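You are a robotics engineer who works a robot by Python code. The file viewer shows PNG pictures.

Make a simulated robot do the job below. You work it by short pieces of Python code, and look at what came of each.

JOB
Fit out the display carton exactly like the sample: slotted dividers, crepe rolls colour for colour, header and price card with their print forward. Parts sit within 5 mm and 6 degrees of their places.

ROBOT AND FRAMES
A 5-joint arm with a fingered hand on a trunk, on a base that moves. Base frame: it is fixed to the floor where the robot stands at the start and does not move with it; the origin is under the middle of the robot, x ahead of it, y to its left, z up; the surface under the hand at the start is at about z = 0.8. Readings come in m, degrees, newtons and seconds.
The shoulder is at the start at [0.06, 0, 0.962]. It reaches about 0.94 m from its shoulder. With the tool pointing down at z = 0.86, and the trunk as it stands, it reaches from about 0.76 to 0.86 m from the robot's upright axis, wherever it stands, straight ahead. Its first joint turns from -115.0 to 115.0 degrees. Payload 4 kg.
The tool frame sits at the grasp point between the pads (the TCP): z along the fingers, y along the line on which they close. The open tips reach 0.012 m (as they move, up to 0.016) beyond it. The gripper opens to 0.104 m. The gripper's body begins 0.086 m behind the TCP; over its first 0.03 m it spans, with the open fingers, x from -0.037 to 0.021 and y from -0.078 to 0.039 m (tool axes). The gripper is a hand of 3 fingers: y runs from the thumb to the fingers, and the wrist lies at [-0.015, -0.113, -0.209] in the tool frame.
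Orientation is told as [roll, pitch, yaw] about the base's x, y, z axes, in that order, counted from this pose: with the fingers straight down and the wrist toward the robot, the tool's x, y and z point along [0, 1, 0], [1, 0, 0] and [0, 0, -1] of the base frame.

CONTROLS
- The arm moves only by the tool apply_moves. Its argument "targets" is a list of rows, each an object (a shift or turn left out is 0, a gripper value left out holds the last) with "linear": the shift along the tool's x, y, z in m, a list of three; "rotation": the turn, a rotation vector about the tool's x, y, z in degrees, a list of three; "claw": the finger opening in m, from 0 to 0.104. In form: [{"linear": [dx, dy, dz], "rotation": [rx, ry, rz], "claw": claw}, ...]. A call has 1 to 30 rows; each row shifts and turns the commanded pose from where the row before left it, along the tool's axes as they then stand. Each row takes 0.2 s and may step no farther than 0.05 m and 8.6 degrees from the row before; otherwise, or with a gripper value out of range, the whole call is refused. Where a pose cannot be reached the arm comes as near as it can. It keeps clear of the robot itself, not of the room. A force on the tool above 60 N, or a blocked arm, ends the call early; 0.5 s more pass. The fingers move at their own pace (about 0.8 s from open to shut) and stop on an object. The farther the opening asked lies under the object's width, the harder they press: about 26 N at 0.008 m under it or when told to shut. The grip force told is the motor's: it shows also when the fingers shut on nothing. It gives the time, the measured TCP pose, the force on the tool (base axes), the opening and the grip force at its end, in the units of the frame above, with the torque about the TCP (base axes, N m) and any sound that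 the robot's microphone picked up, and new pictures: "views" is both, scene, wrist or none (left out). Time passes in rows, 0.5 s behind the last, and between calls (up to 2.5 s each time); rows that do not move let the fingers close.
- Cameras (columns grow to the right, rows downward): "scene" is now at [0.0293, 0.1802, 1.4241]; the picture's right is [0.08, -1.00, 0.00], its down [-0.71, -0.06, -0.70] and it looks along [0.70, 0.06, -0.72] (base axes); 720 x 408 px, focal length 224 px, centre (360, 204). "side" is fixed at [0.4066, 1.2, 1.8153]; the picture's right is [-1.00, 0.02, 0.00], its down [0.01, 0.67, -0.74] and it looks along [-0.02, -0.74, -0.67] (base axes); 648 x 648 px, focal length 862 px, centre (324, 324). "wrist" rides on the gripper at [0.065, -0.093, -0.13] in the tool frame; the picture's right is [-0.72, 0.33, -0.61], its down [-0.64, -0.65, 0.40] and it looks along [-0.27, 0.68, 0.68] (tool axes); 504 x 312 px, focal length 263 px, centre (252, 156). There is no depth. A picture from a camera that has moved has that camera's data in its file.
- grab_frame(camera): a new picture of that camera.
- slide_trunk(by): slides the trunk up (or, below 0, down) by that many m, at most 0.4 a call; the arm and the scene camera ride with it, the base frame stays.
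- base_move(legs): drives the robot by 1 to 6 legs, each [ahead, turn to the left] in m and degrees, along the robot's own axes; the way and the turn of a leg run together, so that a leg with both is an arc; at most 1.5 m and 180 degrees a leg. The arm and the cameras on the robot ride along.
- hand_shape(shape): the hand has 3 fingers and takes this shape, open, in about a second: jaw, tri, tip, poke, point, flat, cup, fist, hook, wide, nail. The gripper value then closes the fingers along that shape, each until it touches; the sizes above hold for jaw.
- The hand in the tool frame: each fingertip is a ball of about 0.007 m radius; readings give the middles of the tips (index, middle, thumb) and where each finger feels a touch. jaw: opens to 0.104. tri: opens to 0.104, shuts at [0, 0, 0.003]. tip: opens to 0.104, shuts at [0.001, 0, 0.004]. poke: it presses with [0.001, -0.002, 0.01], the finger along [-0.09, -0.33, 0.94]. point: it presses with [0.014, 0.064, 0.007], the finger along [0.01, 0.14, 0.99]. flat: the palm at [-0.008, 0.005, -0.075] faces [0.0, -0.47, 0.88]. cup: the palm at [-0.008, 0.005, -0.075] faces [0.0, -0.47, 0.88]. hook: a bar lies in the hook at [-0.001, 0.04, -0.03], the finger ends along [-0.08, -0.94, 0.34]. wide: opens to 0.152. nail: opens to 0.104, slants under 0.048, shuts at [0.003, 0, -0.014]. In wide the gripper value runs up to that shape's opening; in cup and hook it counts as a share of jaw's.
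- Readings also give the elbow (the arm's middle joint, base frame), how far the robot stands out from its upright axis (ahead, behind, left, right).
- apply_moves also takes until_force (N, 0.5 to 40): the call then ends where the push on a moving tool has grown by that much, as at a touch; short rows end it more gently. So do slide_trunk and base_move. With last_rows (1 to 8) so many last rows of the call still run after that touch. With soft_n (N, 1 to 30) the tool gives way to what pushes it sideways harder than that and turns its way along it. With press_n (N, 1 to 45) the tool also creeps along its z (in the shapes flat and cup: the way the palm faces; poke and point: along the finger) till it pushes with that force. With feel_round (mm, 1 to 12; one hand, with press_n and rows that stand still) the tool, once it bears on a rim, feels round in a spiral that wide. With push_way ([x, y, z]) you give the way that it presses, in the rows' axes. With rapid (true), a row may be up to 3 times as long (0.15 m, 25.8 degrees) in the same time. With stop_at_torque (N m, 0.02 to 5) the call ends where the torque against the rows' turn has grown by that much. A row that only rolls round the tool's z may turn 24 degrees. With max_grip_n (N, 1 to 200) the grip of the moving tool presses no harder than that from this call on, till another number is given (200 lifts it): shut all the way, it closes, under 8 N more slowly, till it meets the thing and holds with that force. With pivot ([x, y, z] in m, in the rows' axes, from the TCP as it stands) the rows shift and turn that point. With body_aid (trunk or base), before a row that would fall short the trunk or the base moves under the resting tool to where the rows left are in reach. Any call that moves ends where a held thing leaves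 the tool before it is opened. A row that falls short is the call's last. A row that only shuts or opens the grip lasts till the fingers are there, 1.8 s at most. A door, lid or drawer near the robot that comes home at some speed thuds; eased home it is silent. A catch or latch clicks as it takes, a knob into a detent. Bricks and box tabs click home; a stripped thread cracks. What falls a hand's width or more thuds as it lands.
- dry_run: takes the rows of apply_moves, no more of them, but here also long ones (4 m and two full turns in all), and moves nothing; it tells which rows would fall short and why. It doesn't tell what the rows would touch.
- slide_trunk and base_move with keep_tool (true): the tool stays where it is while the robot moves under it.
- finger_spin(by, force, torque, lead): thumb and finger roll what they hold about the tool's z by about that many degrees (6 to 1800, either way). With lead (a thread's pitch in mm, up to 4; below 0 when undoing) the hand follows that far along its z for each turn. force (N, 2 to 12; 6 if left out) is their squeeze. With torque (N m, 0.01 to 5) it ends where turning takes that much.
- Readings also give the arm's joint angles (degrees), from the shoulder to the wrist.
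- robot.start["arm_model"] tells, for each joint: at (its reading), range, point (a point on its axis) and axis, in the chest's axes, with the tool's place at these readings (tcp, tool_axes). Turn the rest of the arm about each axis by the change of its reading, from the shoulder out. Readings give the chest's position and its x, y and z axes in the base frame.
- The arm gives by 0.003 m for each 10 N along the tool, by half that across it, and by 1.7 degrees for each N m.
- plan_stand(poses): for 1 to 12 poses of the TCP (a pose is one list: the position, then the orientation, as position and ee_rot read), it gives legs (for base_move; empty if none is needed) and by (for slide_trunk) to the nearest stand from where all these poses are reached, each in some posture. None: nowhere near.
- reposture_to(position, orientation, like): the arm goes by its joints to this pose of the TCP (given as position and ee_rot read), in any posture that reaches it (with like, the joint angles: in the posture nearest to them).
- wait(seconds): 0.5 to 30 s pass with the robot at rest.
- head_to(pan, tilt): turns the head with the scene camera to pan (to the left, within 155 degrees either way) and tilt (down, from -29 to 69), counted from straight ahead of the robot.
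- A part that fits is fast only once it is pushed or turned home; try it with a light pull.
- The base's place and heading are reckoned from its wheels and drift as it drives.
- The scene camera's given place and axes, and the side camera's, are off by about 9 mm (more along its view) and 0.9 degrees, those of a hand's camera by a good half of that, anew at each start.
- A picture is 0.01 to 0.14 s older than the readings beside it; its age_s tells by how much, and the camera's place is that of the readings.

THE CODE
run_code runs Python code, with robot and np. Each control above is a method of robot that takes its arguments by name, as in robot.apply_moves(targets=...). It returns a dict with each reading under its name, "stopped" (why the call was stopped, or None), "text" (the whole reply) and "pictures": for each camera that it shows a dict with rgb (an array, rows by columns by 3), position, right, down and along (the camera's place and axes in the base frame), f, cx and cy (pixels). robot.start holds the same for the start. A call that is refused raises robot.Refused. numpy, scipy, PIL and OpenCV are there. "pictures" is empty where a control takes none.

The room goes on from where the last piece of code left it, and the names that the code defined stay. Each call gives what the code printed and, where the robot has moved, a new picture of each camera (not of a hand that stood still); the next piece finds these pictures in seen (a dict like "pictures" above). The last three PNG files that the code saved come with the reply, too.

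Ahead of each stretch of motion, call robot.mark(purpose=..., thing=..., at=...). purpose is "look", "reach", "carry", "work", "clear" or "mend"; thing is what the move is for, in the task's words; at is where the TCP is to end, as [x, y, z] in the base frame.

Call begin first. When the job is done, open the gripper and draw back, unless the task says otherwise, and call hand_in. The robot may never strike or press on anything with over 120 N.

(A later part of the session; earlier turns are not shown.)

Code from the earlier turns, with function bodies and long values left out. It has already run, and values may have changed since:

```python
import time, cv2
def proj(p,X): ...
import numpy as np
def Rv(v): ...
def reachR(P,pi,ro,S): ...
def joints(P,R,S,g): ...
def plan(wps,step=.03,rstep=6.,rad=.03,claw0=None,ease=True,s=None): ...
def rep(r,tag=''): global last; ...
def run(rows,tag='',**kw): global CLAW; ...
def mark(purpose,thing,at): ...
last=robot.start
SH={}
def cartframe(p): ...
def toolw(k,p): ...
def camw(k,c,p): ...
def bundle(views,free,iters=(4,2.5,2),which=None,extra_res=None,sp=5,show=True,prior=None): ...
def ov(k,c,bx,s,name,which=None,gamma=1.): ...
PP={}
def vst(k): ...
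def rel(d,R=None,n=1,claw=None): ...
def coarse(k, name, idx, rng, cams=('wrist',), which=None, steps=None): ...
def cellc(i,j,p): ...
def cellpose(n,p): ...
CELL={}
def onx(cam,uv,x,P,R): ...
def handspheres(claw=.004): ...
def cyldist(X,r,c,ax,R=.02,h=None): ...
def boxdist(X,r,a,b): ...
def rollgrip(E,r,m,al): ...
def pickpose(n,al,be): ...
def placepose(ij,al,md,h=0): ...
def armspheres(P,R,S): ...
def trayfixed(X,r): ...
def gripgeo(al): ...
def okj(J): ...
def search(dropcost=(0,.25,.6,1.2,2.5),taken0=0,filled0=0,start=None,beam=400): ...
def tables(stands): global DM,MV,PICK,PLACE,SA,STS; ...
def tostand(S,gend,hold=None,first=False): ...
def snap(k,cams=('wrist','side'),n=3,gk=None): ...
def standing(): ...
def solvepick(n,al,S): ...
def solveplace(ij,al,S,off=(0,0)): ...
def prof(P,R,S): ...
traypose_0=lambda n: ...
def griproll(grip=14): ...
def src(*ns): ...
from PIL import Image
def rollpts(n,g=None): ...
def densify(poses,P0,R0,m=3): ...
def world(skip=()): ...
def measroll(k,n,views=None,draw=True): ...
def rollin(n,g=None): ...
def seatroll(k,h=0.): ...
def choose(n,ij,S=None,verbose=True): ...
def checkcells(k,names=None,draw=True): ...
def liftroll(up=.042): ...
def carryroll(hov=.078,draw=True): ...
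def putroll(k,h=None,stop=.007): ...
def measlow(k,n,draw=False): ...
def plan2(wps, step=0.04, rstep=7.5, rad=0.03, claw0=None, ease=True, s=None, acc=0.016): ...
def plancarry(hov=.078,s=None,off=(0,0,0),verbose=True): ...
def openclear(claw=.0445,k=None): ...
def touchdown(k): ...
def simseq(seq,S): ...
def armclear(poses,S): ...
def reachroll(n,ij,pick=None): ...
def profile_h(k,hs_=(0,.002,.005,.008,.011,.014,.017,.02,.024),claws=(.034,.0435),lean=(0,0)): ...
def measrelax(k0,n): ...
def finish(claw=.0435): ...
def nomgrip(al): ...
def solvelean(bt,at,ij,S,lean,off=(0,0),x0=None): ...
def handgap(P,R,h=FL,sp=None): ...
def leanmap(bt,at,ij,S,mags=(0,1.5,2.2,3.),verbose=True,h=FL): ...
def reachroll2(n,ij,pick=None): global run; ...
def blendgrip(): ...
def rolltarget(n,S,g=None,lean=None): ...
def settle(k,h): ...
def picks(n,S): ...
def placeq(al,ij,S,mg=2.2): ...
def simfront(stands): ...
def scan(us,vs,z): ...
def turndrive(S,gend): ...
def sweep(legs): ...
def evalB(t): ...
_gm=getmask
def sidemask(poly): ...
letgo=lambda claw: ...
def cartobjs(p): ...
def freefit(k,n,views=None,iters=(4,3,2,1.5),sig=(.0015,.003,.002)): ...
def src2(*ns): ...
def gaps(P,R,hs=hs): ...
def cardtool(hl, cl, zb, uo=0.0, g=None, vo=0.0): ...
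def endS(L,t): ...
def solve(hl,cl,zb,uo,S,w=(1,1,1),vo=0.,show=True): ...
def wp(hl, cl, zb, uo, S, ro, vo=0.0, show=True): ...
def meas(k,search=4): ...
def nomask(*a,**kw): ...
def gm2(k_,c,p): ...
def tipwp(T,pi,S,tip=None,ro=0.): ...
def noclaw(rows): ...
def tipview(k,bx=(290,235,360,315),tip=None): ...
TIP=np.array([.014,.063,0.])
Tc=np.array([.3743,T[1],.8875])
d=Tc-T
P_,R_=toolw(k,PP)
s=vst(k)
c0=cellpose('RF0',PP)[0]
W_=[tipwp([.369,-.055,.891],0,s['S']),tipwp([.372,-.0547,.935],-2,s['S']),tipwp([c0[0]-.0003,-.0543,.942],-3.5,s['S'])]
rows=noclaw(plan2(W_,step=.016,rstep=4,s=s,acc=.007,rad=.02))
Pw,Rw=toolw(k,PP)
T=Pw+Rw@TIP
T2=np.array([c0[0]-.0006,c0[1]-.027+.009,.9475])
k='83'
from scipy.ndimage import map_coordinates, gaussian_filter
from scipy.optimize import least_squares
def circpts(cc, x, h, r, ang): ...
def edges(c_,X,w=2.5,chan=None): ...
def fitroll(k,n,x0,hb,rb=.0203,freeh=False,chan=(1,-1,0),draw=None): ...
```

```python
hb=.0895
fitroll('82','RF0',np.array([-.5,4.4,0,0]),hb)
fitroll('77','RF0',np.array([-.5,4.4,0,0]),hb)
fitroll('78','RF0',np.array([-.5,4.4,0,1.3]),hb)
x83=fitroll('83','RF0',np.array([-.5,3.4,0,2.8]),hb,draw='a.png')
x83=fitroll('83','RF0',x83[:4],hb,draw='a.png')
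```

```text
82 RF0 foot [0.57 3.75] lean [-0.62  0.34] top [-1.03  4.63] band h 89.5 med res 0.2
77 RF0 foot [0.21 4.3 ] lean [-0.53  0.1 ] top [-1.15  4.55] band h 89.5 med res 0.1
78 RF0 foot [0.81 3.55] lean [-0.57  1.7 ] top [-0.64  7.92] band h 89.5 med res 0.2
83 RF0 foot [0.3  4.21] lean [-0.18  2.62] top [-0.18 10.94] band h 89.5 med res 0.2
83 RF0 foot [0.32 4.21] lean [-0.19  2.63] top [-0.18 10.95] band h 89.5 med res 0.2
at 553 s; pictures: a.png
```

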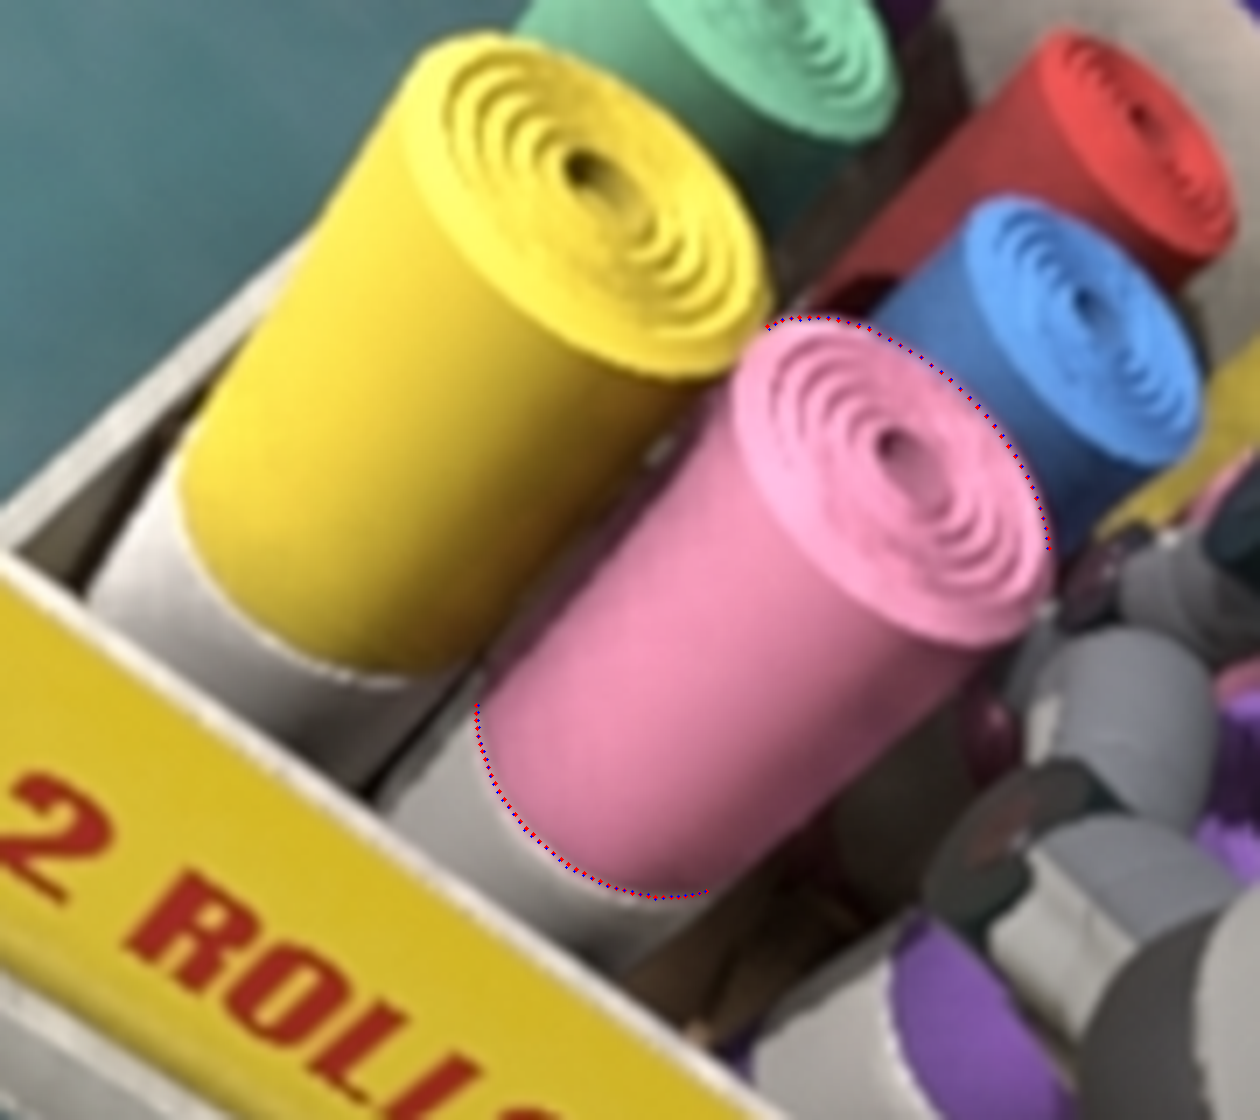

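```python
def divview(ks,name='a.png'):
    ims=[]
    for kk in ks:
        c_=camw(kk,'wrist',PP); X=np.array([.435,-.003,.865]); uv=proj(c_,X); x0,y0=int(uv[0])-35,int(uv[1])-35
        im=np.array(Image.fromarray(c_['rgb'].astype(np.uint8)).crop((x0,y0,x0+70,y0+70)).resize((700,700),Image.LANCZOS)); im=(255*(im/255.)**.55).astype(np.uint8)
        for u in np.arange(.39,.50,.005):
            for dv in (-.0016,.0016):
                Rk,tk=cartframe(PP); x=proj(c_,np.array([u,tk[1]+PP['pitch']+dv-(u-tk[0])*.0038,.8652])); cv2.circle(im,(int((x[0]-x0)*10),int((x[1]-y0)*10)),1,(255,0,0),-1)
        ims.append(im)
    Image.fromarray(np.vstack([np.hstack(ims[:2]),np.hstack(ims[2:])])).save(name)
divview(('77','78','82','83'))
a=[np.array(Image.fromarray(camw(kk,'side',PP)['rgb'].astype(np.uint8)).crop((280,315,350,375)).resize((700,600),Image.LANCZOS)) for kk in ('75','83')]
d=np.clip(128+3*(a[1].astype(int)-a[0]),0,255).astype(np.uint8)
Image.fromarray(np.vstack([np.hstack(a),np.hstack([d,d*0])])).save('b.png')
```

```text
at 553 s; pictures: a.png, b.png
```

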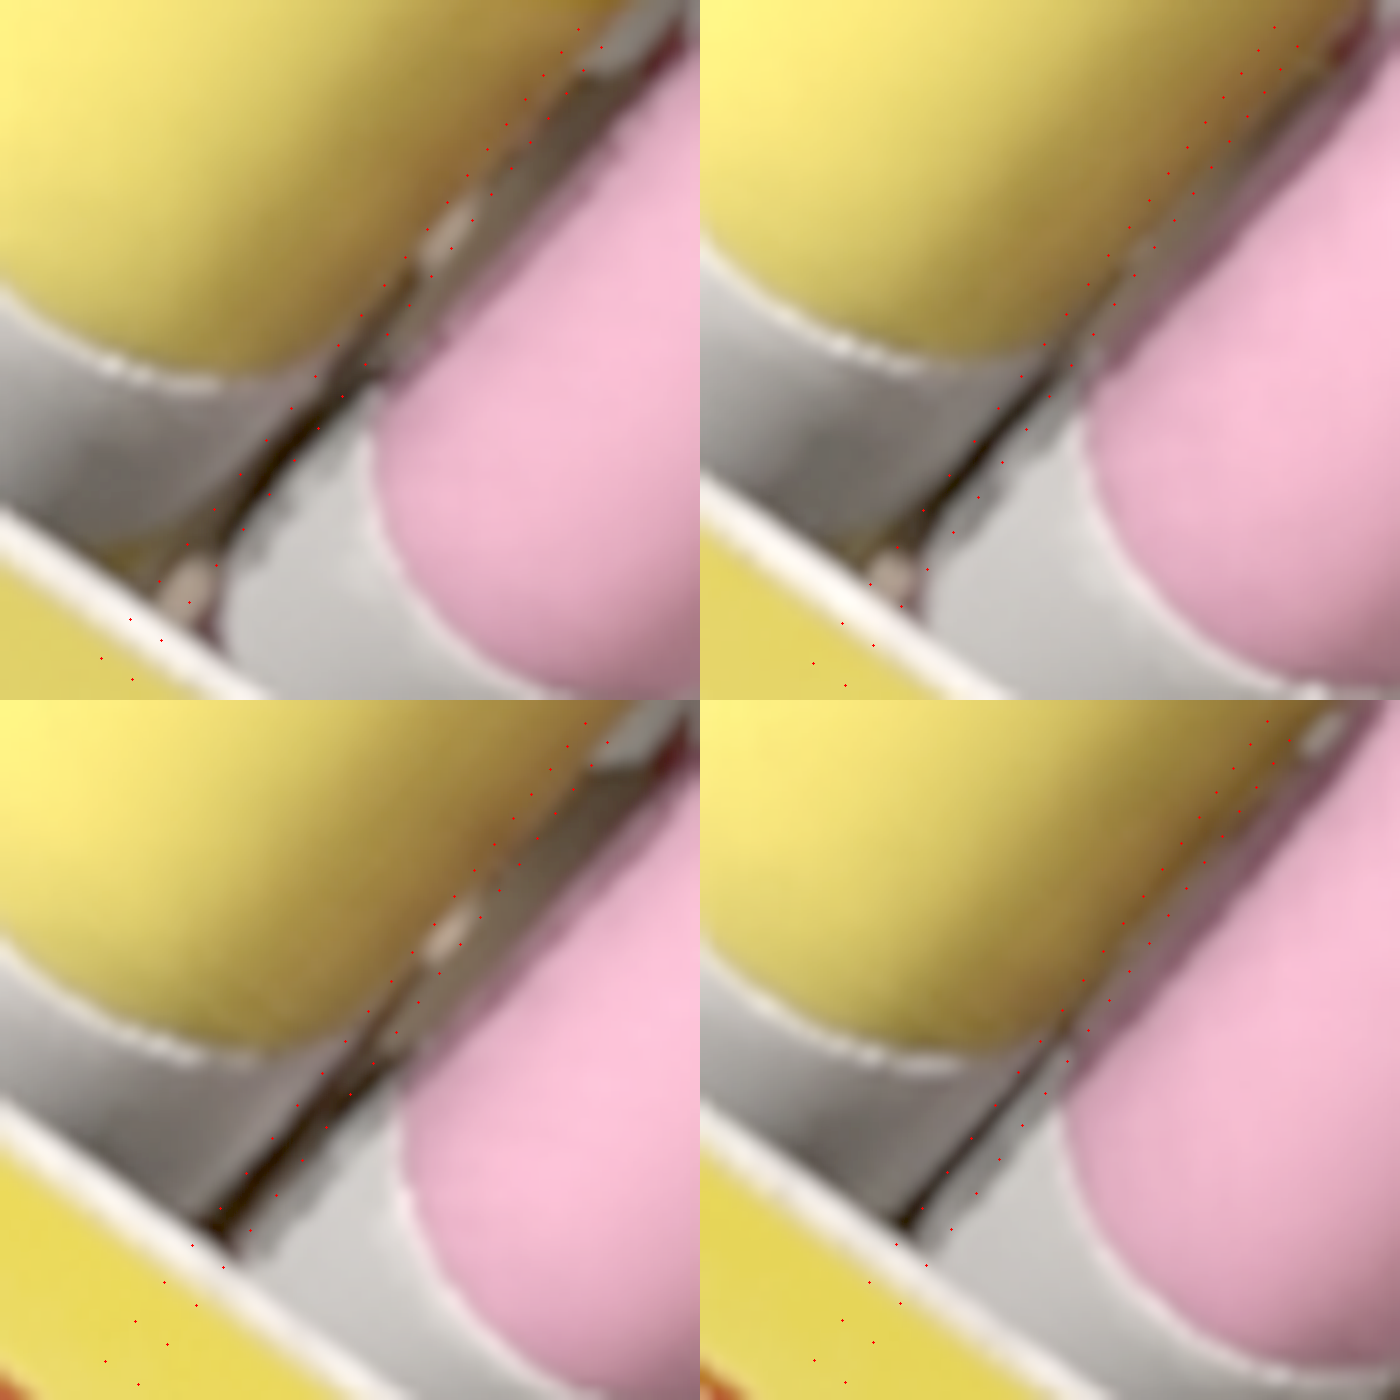

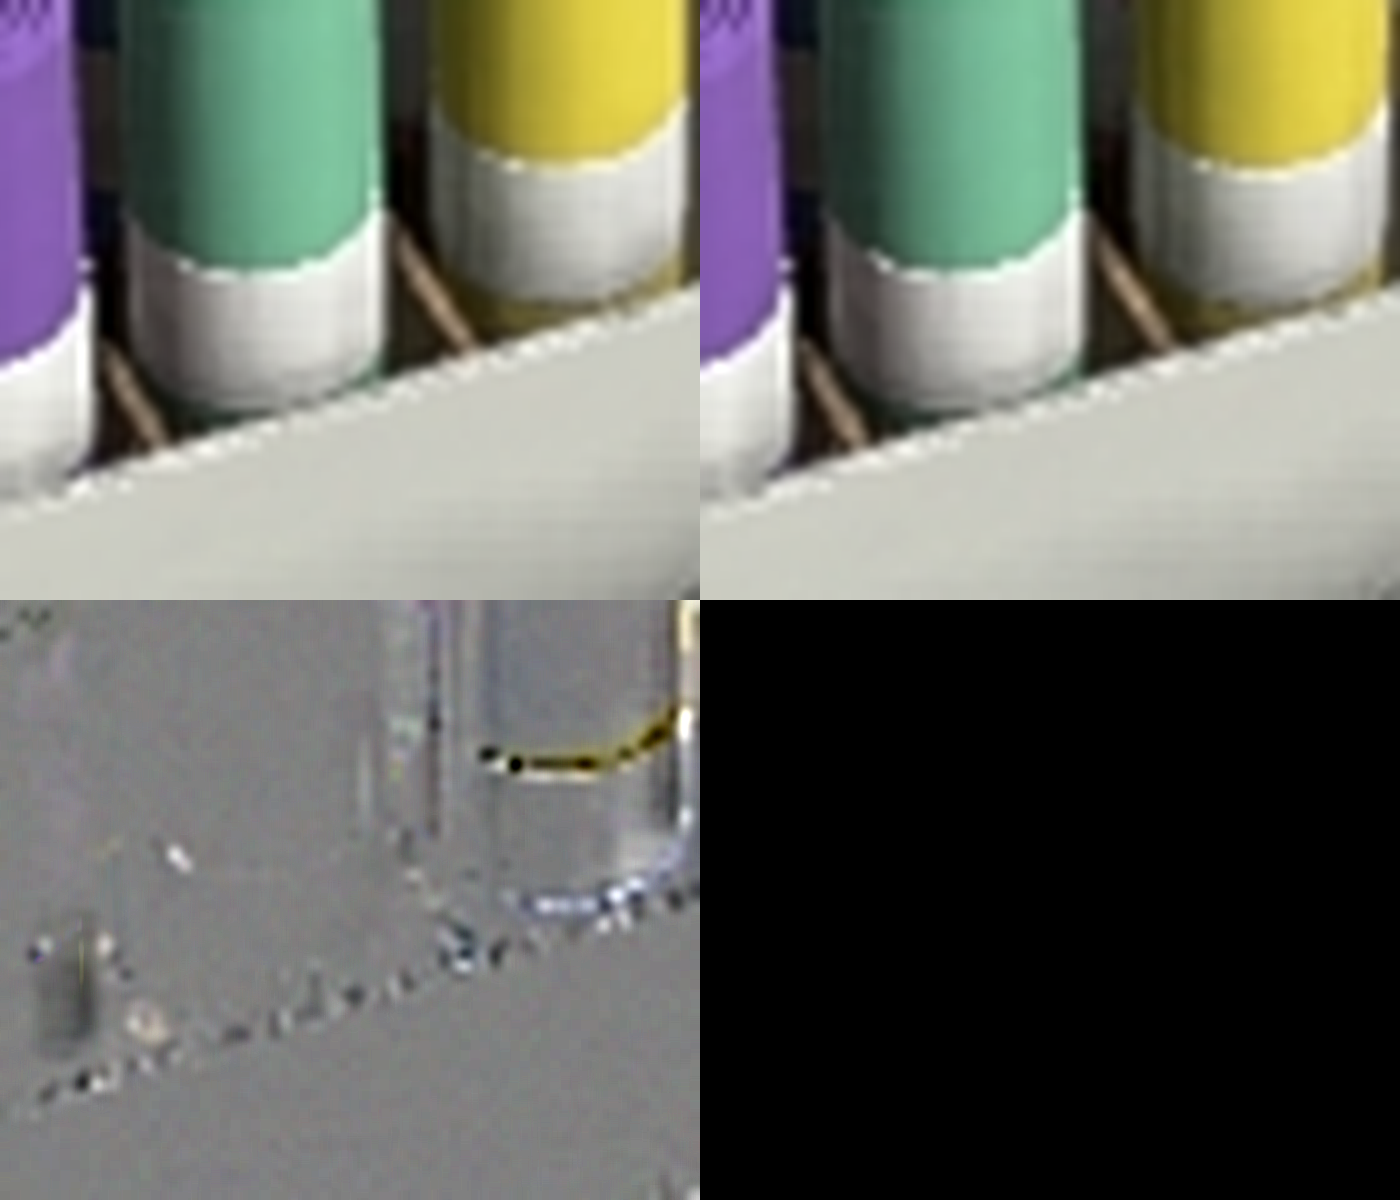

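```python
s=vst(k); T=s['p']+s['R']@TIP
W_=[tipwp([.4108,-.0538,.946],-3.4,s['S']),tipwp([.409,-.0542,.957],-3.4,s['S']),tipwp([.405,-.054,.995],-3.4,s['S'])]
for w_ in W_: w_[5]=0.
mark('clear','pink crepe roll in the front row',W_[-1][:3])
rows=noclaw(plan2(W_[:1],step=.002,rstep=1,s=s)); P_,R_=plan.poses[-1]
rows+=noclaw(plan2(W_[1:],step=.016,rstep=4,s=dict(s,p=P_,R=R_),acc=.007,rad=.005)); print(len(rows),plan.bad)
run(rows,'let stand')
k='84'; snap(k,n=5)
bundle([(k,'wrist'),(k,'side')],['e'+k],iters=(3,2),which=('C','B','H','P'),prior={'e'+k:(np.zeros(6),np.array([.0015]*3+[.1]*3))},show=False)
SM=sidemask([(305,140),(305,250),(345,262),(420,280),(648,330),(648,0),(400,0)]); getmask=gm2
try: bundle([(k,'side')],['cRF0','cRF2'],iters=(2,1.5,1.5),which=('R',),sp=2,show=False)
finally: getmask=_gm
for n in ('RF0','RF2'): print(n,(PP['c'+n][[0,1,4]]*1e3).round(1),PP['c'+n][2:4].round(2))
fitroll(k,'RF0',np.array([-.5,4.4,0,0]),hb); fitroll(k,'RF2',np.array([.5,-3.5,0,0]),hb,chan=(1,1,-2))
divview(('77','82','83','84'))
```

```text
10 False
let stand t 555.9 p [ 0.3442 -0.0624  0.9899] hpr [-3.1 -3.5  0.2] F [-0.5  0.3 -0.3] T [ 0.01 -0.01 -0.01] w 0.0002 gf 0.0 | stop: None
    ["joints allow a turn about the tool's z of: [0.0, 0.0]"]
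[('84', 'wrist', 298, 0.18), ('84', 'side', 605, 0.15)]
[('84', 'side', 357, 0.17)]
RF0 [-1.5  4.3  0.4] [-0.03  0.01]
RF2 [ 0.4 -3.5  0.4] [-0.01 -0.04]
84 RF0 foot [1.67 4.27] lean [-1.07  0.1 ] top [-1.08  4.52] band h 89.5 med res 0.1
84 RF2 foot [ 3.77 -3.68] lean [-1.27  0.08] top [ 0.5  -3.48] band h 89.5 med res 0.22
at 556 s; pictures: scene, wrist, side, a.png
```

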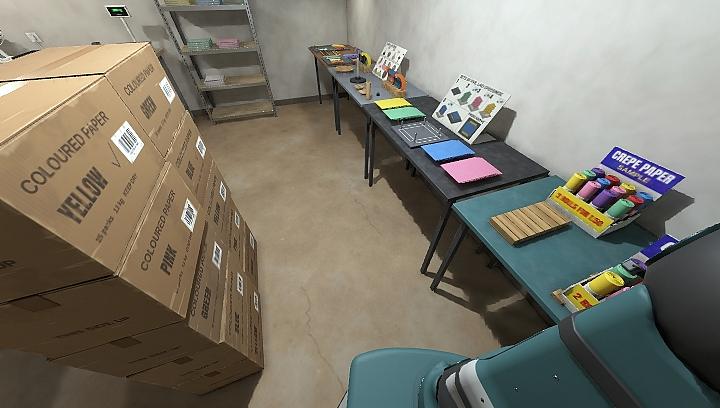

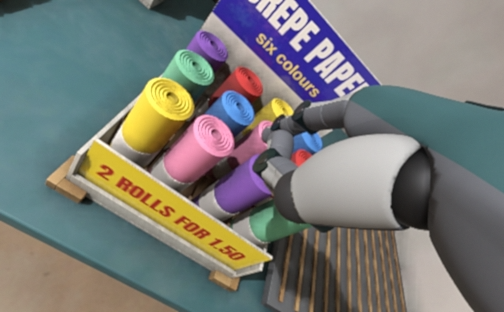

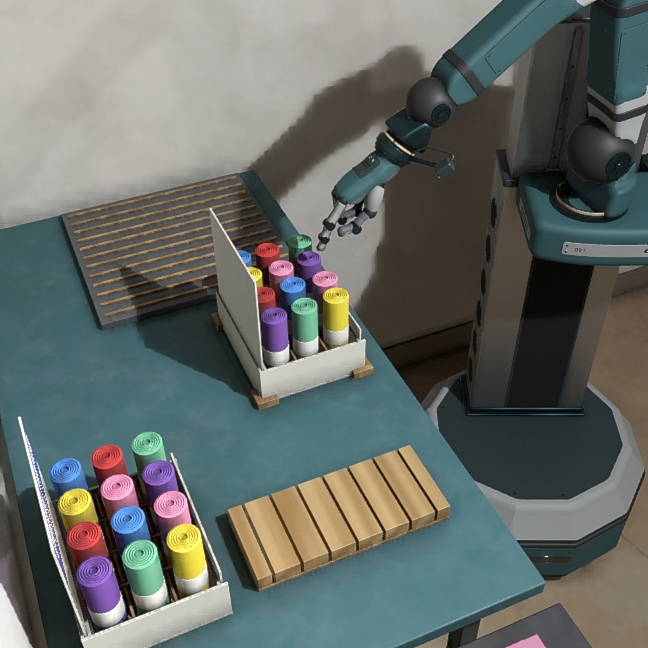

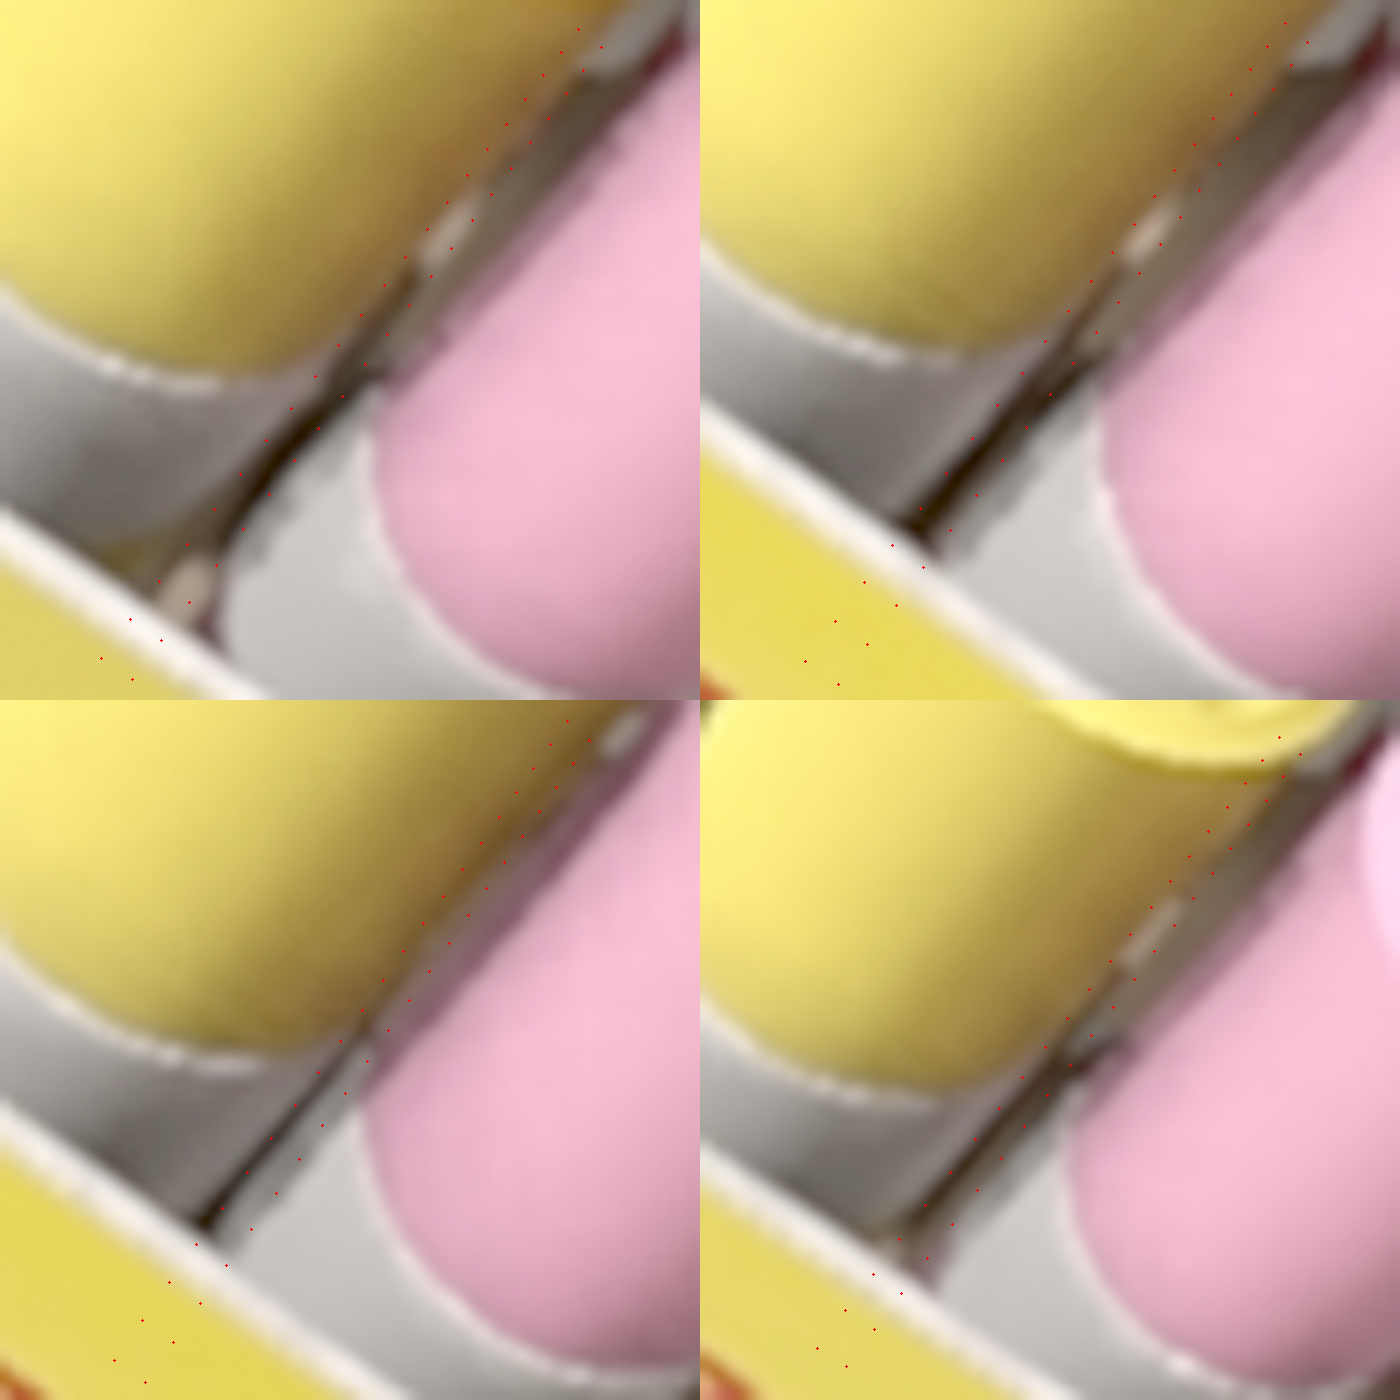

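```python
c0=cellpose('RF0',PP)[0]
mark('mend','pink crepe roll in the front row',[c0[0],c0[1],.949])
r=rep(robot.hand_shape(shape='tip'),'tip'); print(r['fingertips'])
k='85'; snap(k); PP['e85']=PP['e84'].copy()
ov(k,'wrist',(0,0,504,312),3,'a.png',gamma=.8,which='P'); ov(k,'side',(270,150,430,330),6,'b.png',which='P')
print(robot.grab_frame(camera='side').keys())
```

```text
tip t 556.8 p [ 0.3441 -0.0623  0.9897] hpr [-3.1 -3.5  0.2] F [ 0.6 -0.4 -0.1] T [-0.   -0.01 -0.02] w 0.0926 gf 0.0 | stop: None
[[0.0011, 0.0591, 0.0022], [-0.0091, -0.0054, -0.0479], [0.002, -0.0542, 0.0041]]
dict_keys(['stopped', 'text', 'taken', 'pictures'])
at 561 s; pictures: scene, wrist, side, a.png, b.png
```

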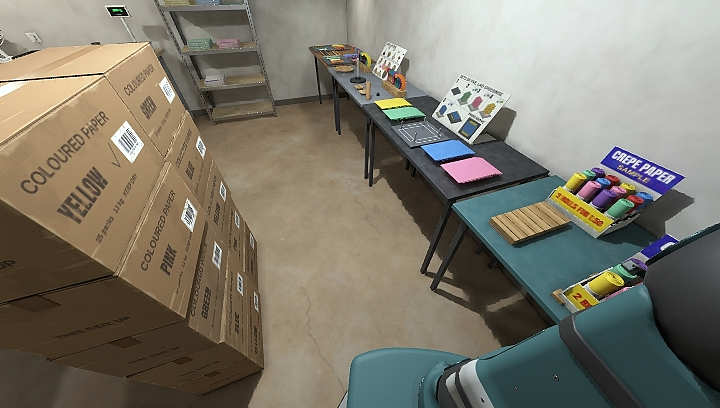

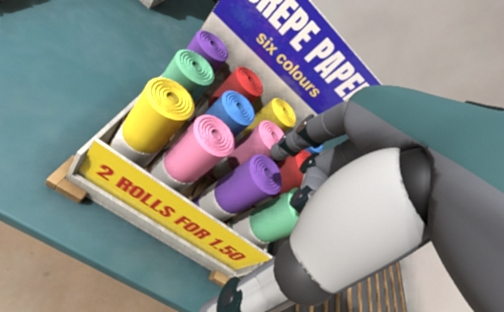

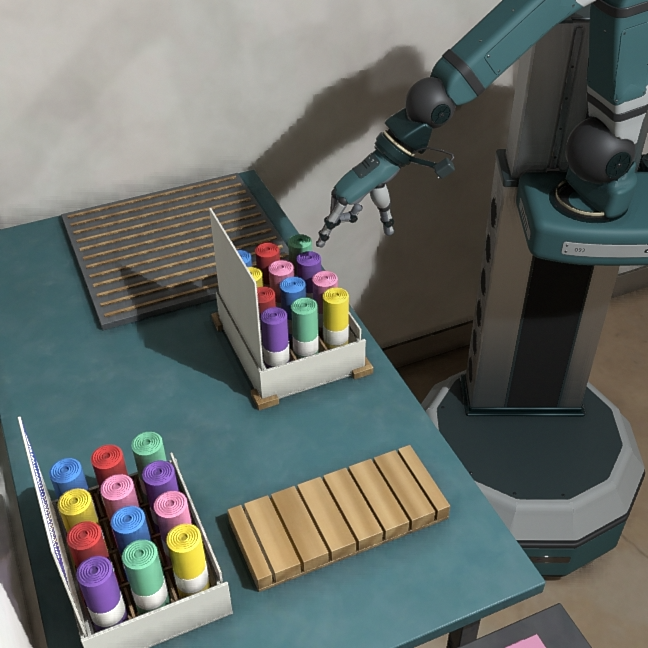

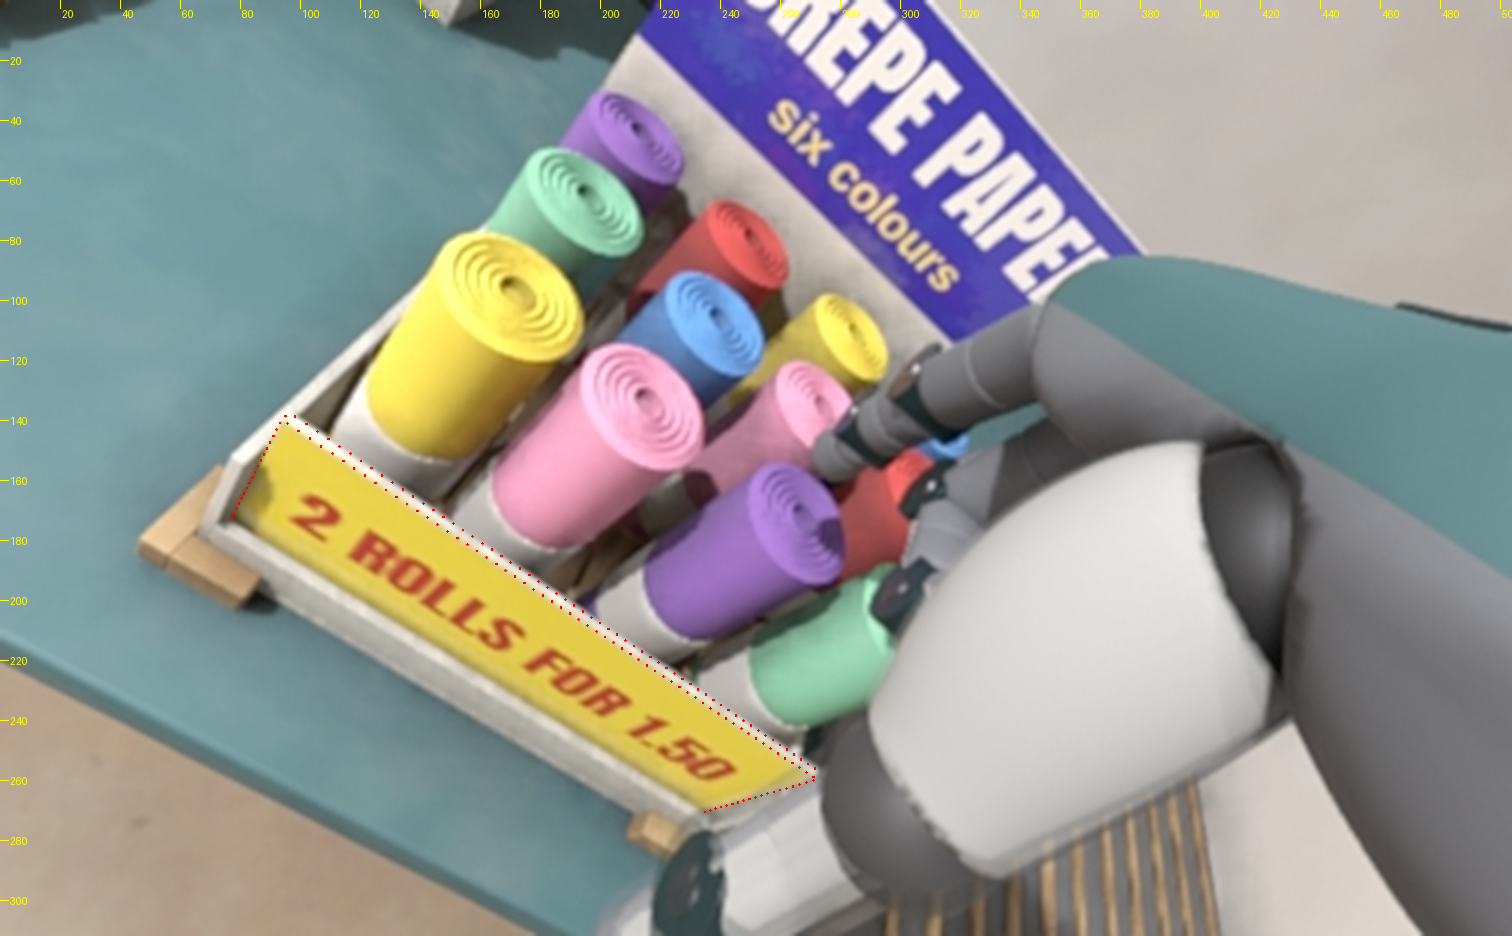

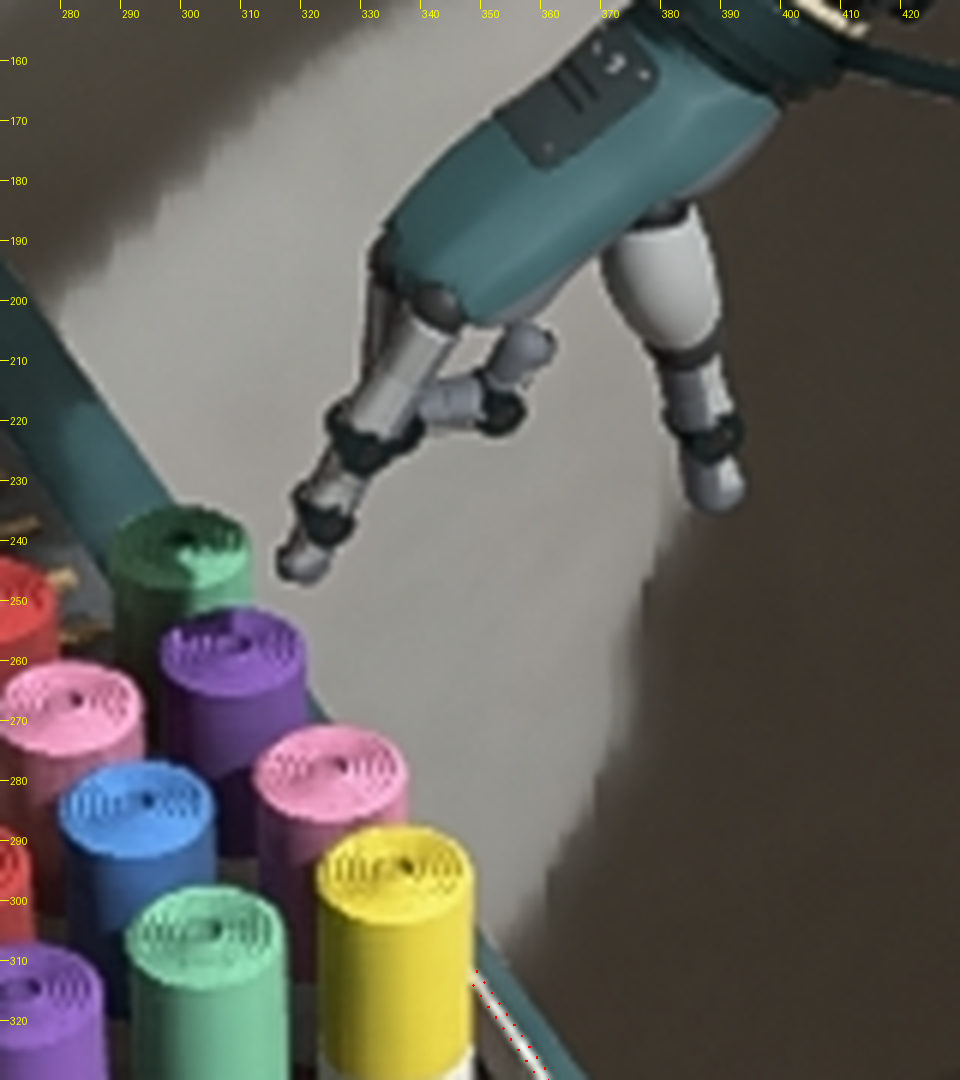

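```python
s=vst(k); PC=np.array([.001,0,.0035])
def pinchwp(C,S,az=27.,claw=.047):
    def f(x):
        R=reachR(x[:3],x[3],x[4],S); y=R[:,1]
        return np.r_[(x[:3]+R@PC-C)*1e3,np.degrees(np.arcsin(y[2])),np.degrees(np.arctan2(y[1],y[0]))-az]
    x=least_squares(f,np.r_[C,-4,-25. if az>0 else 25.],x_scale=[.01]*3+[1,1]).x
    return [*x,claw]
def tipspheres(claw):
    y=claw/2+.007; S_=[]
    def seg(a,b,ra,rb,n=4):
        for f in np.linspace(0,1,n): S_.append((*(np.array(a)+(np.array(b)-a)*f),ra+(rb-ra)*f))
    seg((.001,y,.004),(.003,y+.005,-.010),.007,.0085,3); seg((.003,y+.005,-.01),(.006,y+.008,-.032),.0085,.009); seg((.006,y+.008,-.032),(.009,.028,-.076),.009,.011)
    seg((.001,-y,.003),(.001,-y-.005,-.016),.007,.0095); seg((.001,-y-.005,-.016),(0,-y-.011,-.046),.0095,.012)
    seg((-.015,.03,-.025),(-.012,.005,-.028),.01,.009)
    return np.array(S_)
Cg=np.array([c0[0]+.0002,c0[1],.9452])
wg=pinchwp(Cg,s['S']); R=reachR(np.array(wg[:3]),wg[3],wg[4],s['S']); print(np.round(wg,4),R.round(2),joints(np.array(wg[:3]),R,s['S'],s['g']).round(0))
sp=tipspheres(.047); X=np.array(wg[:3])+sp[:,:3]@R.T
for n in ('RF0','RF1','RF2','RF4','RN1'): print(n,(cyldist(X,sp[:,3],*cellpose(n,PP)).min()*1e3).round(1),(cyldist(X+[.0013,-.0045,0],sp[:,3],*cellpose(n,PP)).min()*1e3).round(1))
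wh_=pinchwp(Cg+[0,0,.024],s['S']); wm=pinchwp(Cg+[-.004,-.003,.04],s['S'])
rows=plan2([wm,wh_],step=.025,rstep=6.5,s=s,acc=.012,claw0=.104,rad=.015); print(len(rows),plan.bad,[r_['claw'] for r_ in rows])
print([round(min(gaps(P_,R_,tipspheres(c_)).min() for c_ in (.047,.075,.104))*1e3,1) for P_,R_ in plan.poses])
```

```text
[  0.4121  -0.0251   0.9488  -4.0688 -30.145    0.047 ] [[-0.43  0.89  0.15]
 [ 0.84  0.45 -0.29]
 [-0.33 -0.   -0.94]] [ 62.  14. 118.   7. -30.   0.]
RF0 3.3 3.2
RF1 27.0 22.5
RF2 8.1 12.0
RF4 5.9 2.1
RN1 9.5 11.8
9 False [0.1, 0.0925, 0.0833, 0.0741, 0.0648, 0.0555, 0.0489, 0.047, 0.047]
[np.float64(30.3), np.float64(30.2), np.float64(28.0), np.float64(27.2), np.float64(26.7), np.float64(25.9), np.float64(23.1), np.float64(17.0), np.float64(9.4)]
at 561 s; pictures: none, as the robot has not moved
```

```python
AZ=30.
wh_=pinchwp(Cg+[0,0,.024],s['S'],AZ); wm=pinchwp(Cg+[-.004,-.003,.04],s['S'],AZ)
rows=plan2([wm,wh_],step=.025,rstep=6.5,s=s,acc=.012,claw0=.104,rad=.015); print(len(rows),plan.bad)
run(rows,'over pink'); CLAW=.047; print(last['fingertips'])
k='86'; snap(k)
def locate(k):
    bundle([(k,'wrist'),(k,'side')],['e'+k],iters=(3,2,2),which=('C','B','H','P','RF2','RN1','RN2'),prior={'e'+k:(np.zeros(6),np.array([.002]*3+[.2]*3))},show=False); print(PP['e'+k])
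    P_,R_=toolw(k,PP); F=P_+np.array(SH[k]['r']['fingertips'])[[0,2]]@R_.T; print('tips',F,'mid - roll',((F.mean(0)-cellpose('RF0',PP)[0]-[0,0,.074])*1e3).round(1))
    return F
F=locate(k)
def tips2(k,F,name='b.png'):
    ims=[]
    for cam,sc,hw in (('side',10,40),('wrist',5,80)):
        c_=camw(k,cam,PP); uv=proj(c_,F.mean(0)); x0,y0=int(uv[0])-hw,int(uv[1])-hw
        im=np.array(Image.fromarray(c_['rgb'].astype(np.uint8)).crop((x0,y0,x0+2*hw,y0+2*hw)).resize((800,800),Image.LANCZOS))
        for T in F:
            x=proj(c_,T); cv2.circle(im,(int((x[0]-x0)*sc),int((x[1]-y0)*sc)),int(sc*c_['f']*.007/((T-c_['position'])@c_['along'])),(255,0,0),1)
        for n in ('RF0','RF1','RF2','RF4'):
            c,ax=cellpose(n,PP); top=c-ax*PP['hr']/2
            for a in np.arange(0,360,10):
                x=proj(c_,top+.02*np.array([np.cos(np.radians(a)),np.sin(np.radians(a)),0])); cv2.circle(im,(int((x[0]-x0)*sc),int((x[1]-y0)*sc)),1,(255,0,0),-1)
        ims.append(im)
    Image.fromarray(np.hstack(ims)).save(name)
tips2(k,F)
```

```text
9 False
over pink t 565.1 p [ 0.4132 -0.0254  0.973 ] hpr [  3.7  -5.  -34.1] F [-0.8 -0.   0.4] T [-0.01 -0.02  0.01] w 0.0438 gf 0.1 | stop: None
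    ["joints allow a turn about the tool's z of: [0.0, 0.0]"]
[[0.0009, 0.0263, 0.0037], [-0.0089, -0.0041, -0.0479], [-0.0004, -0.0282, 0.0027]]
[('86', 'wrist', 308, 0.18), ('86', 'side', 694, 0.15)]
[-0.0009 -0.0012  0.0001 -0.1008 -0.1217 -0.0456]
tips [[ 0.4355 -0.0136  0.9685]
 [ 0.3888 -0.0417  0.9702]] mid - roll [ 0.1 -2.4 17.1]
at 565 s; pictures: scene, wrist, side, b.png
```

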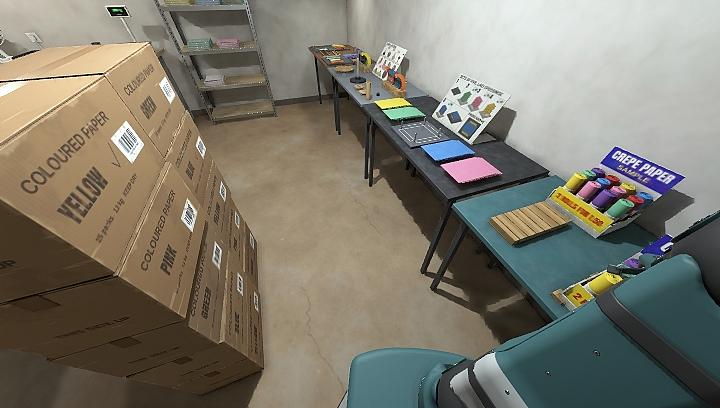

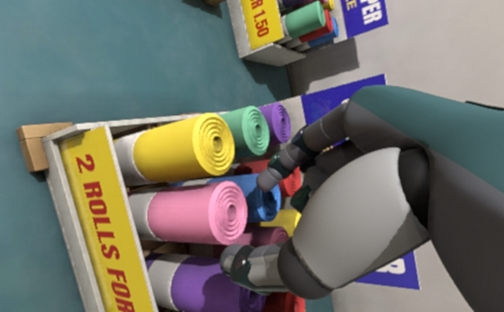

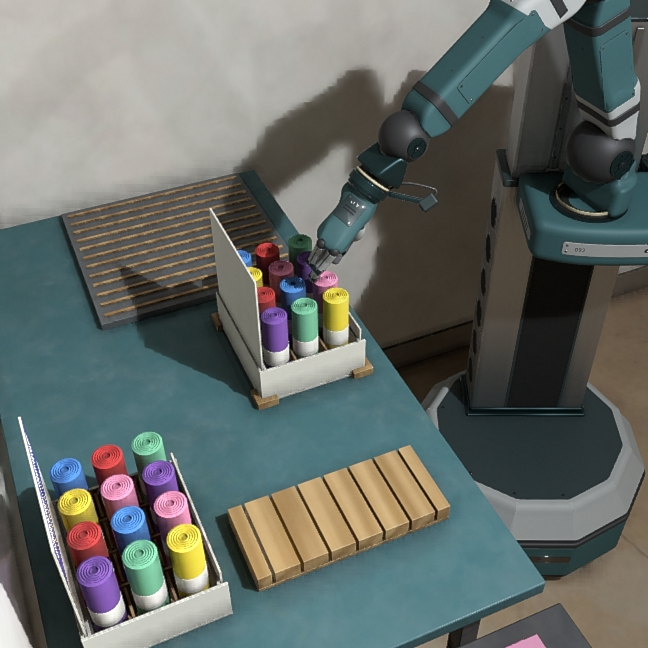

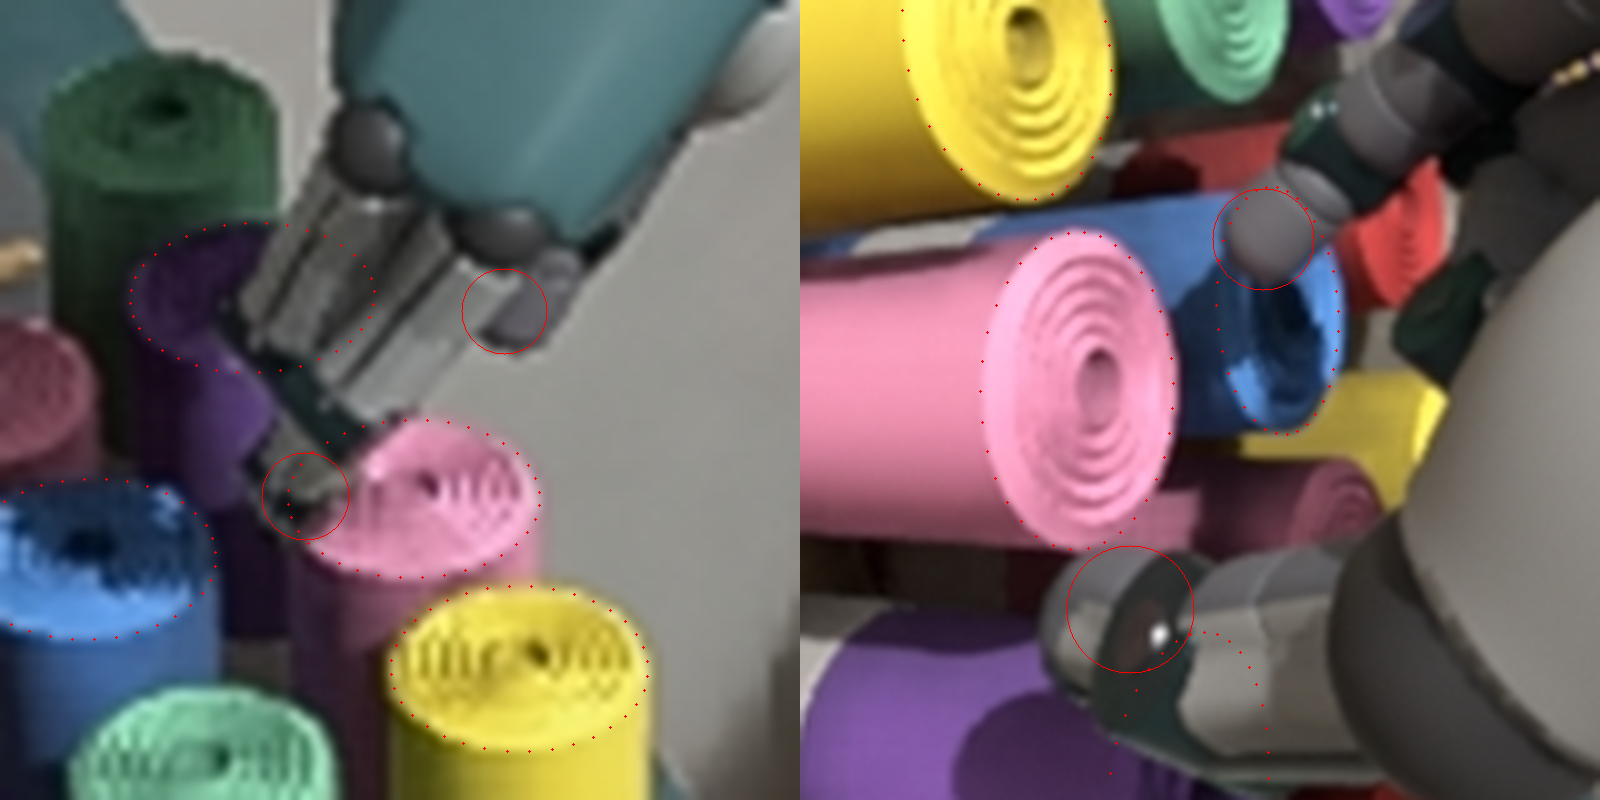

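```python
s=vst(k); PC=np.array([.0005,-.001,.0033])
wa=pinchwp(Cg+[0,0,.016],s['S'],AZ,.0535); wb=pinchwp(Cg,s['S'],AZ,.0535)
rows=plan2([wa],step=.004,rstep=2,s=s,claw0=.0535); P_,R_=plan.poses[-1]
run(rows,'centre'); CLAW=.0535; print(last['fingertips'])
k='87'; snap(k); F=locate(k)
gap=np.linalg.norm(F[0]-F[1])-.014; off=F.mean(0)-Cg; print('gap',gap,'off',off)
tips2(k,F)
```

```text
centre t 566.4 p [ 0.4143 -0.0247  0.9656] hpr [  3.7  -5.  -33.6] F [-0.   0.4 -0.7] T [ 0.03 -0.02 -0.01] w 0.0519 gf 0.0 | stop: None
    ["joints allow a turn about the tool's z of: [0.0, 0.0]"]
[[0.0011, 0.0337, 0.0047], [-0.0082, -0.0036, -0.0478], [0.0003, -0.0335, 0.0024]]
[('87', 'wrist', 309, 0.2), ('87', 'side', 693, 0.15)]
[-0.0018 -0.001  -0.0003 -0.0418 -0.2212 -0.047 ]
tips [[ 0.4417 -0.0086  0.9602]
 [ 0.3834 -0.042   0.9625]] mid - roll [ 0.6 -0.1  9.1]
gap 0.05324410754854285 off [ 0.0004 -0.0001  0.0162]
at 566 s; pictures: scene, wrist, side, b.png
```

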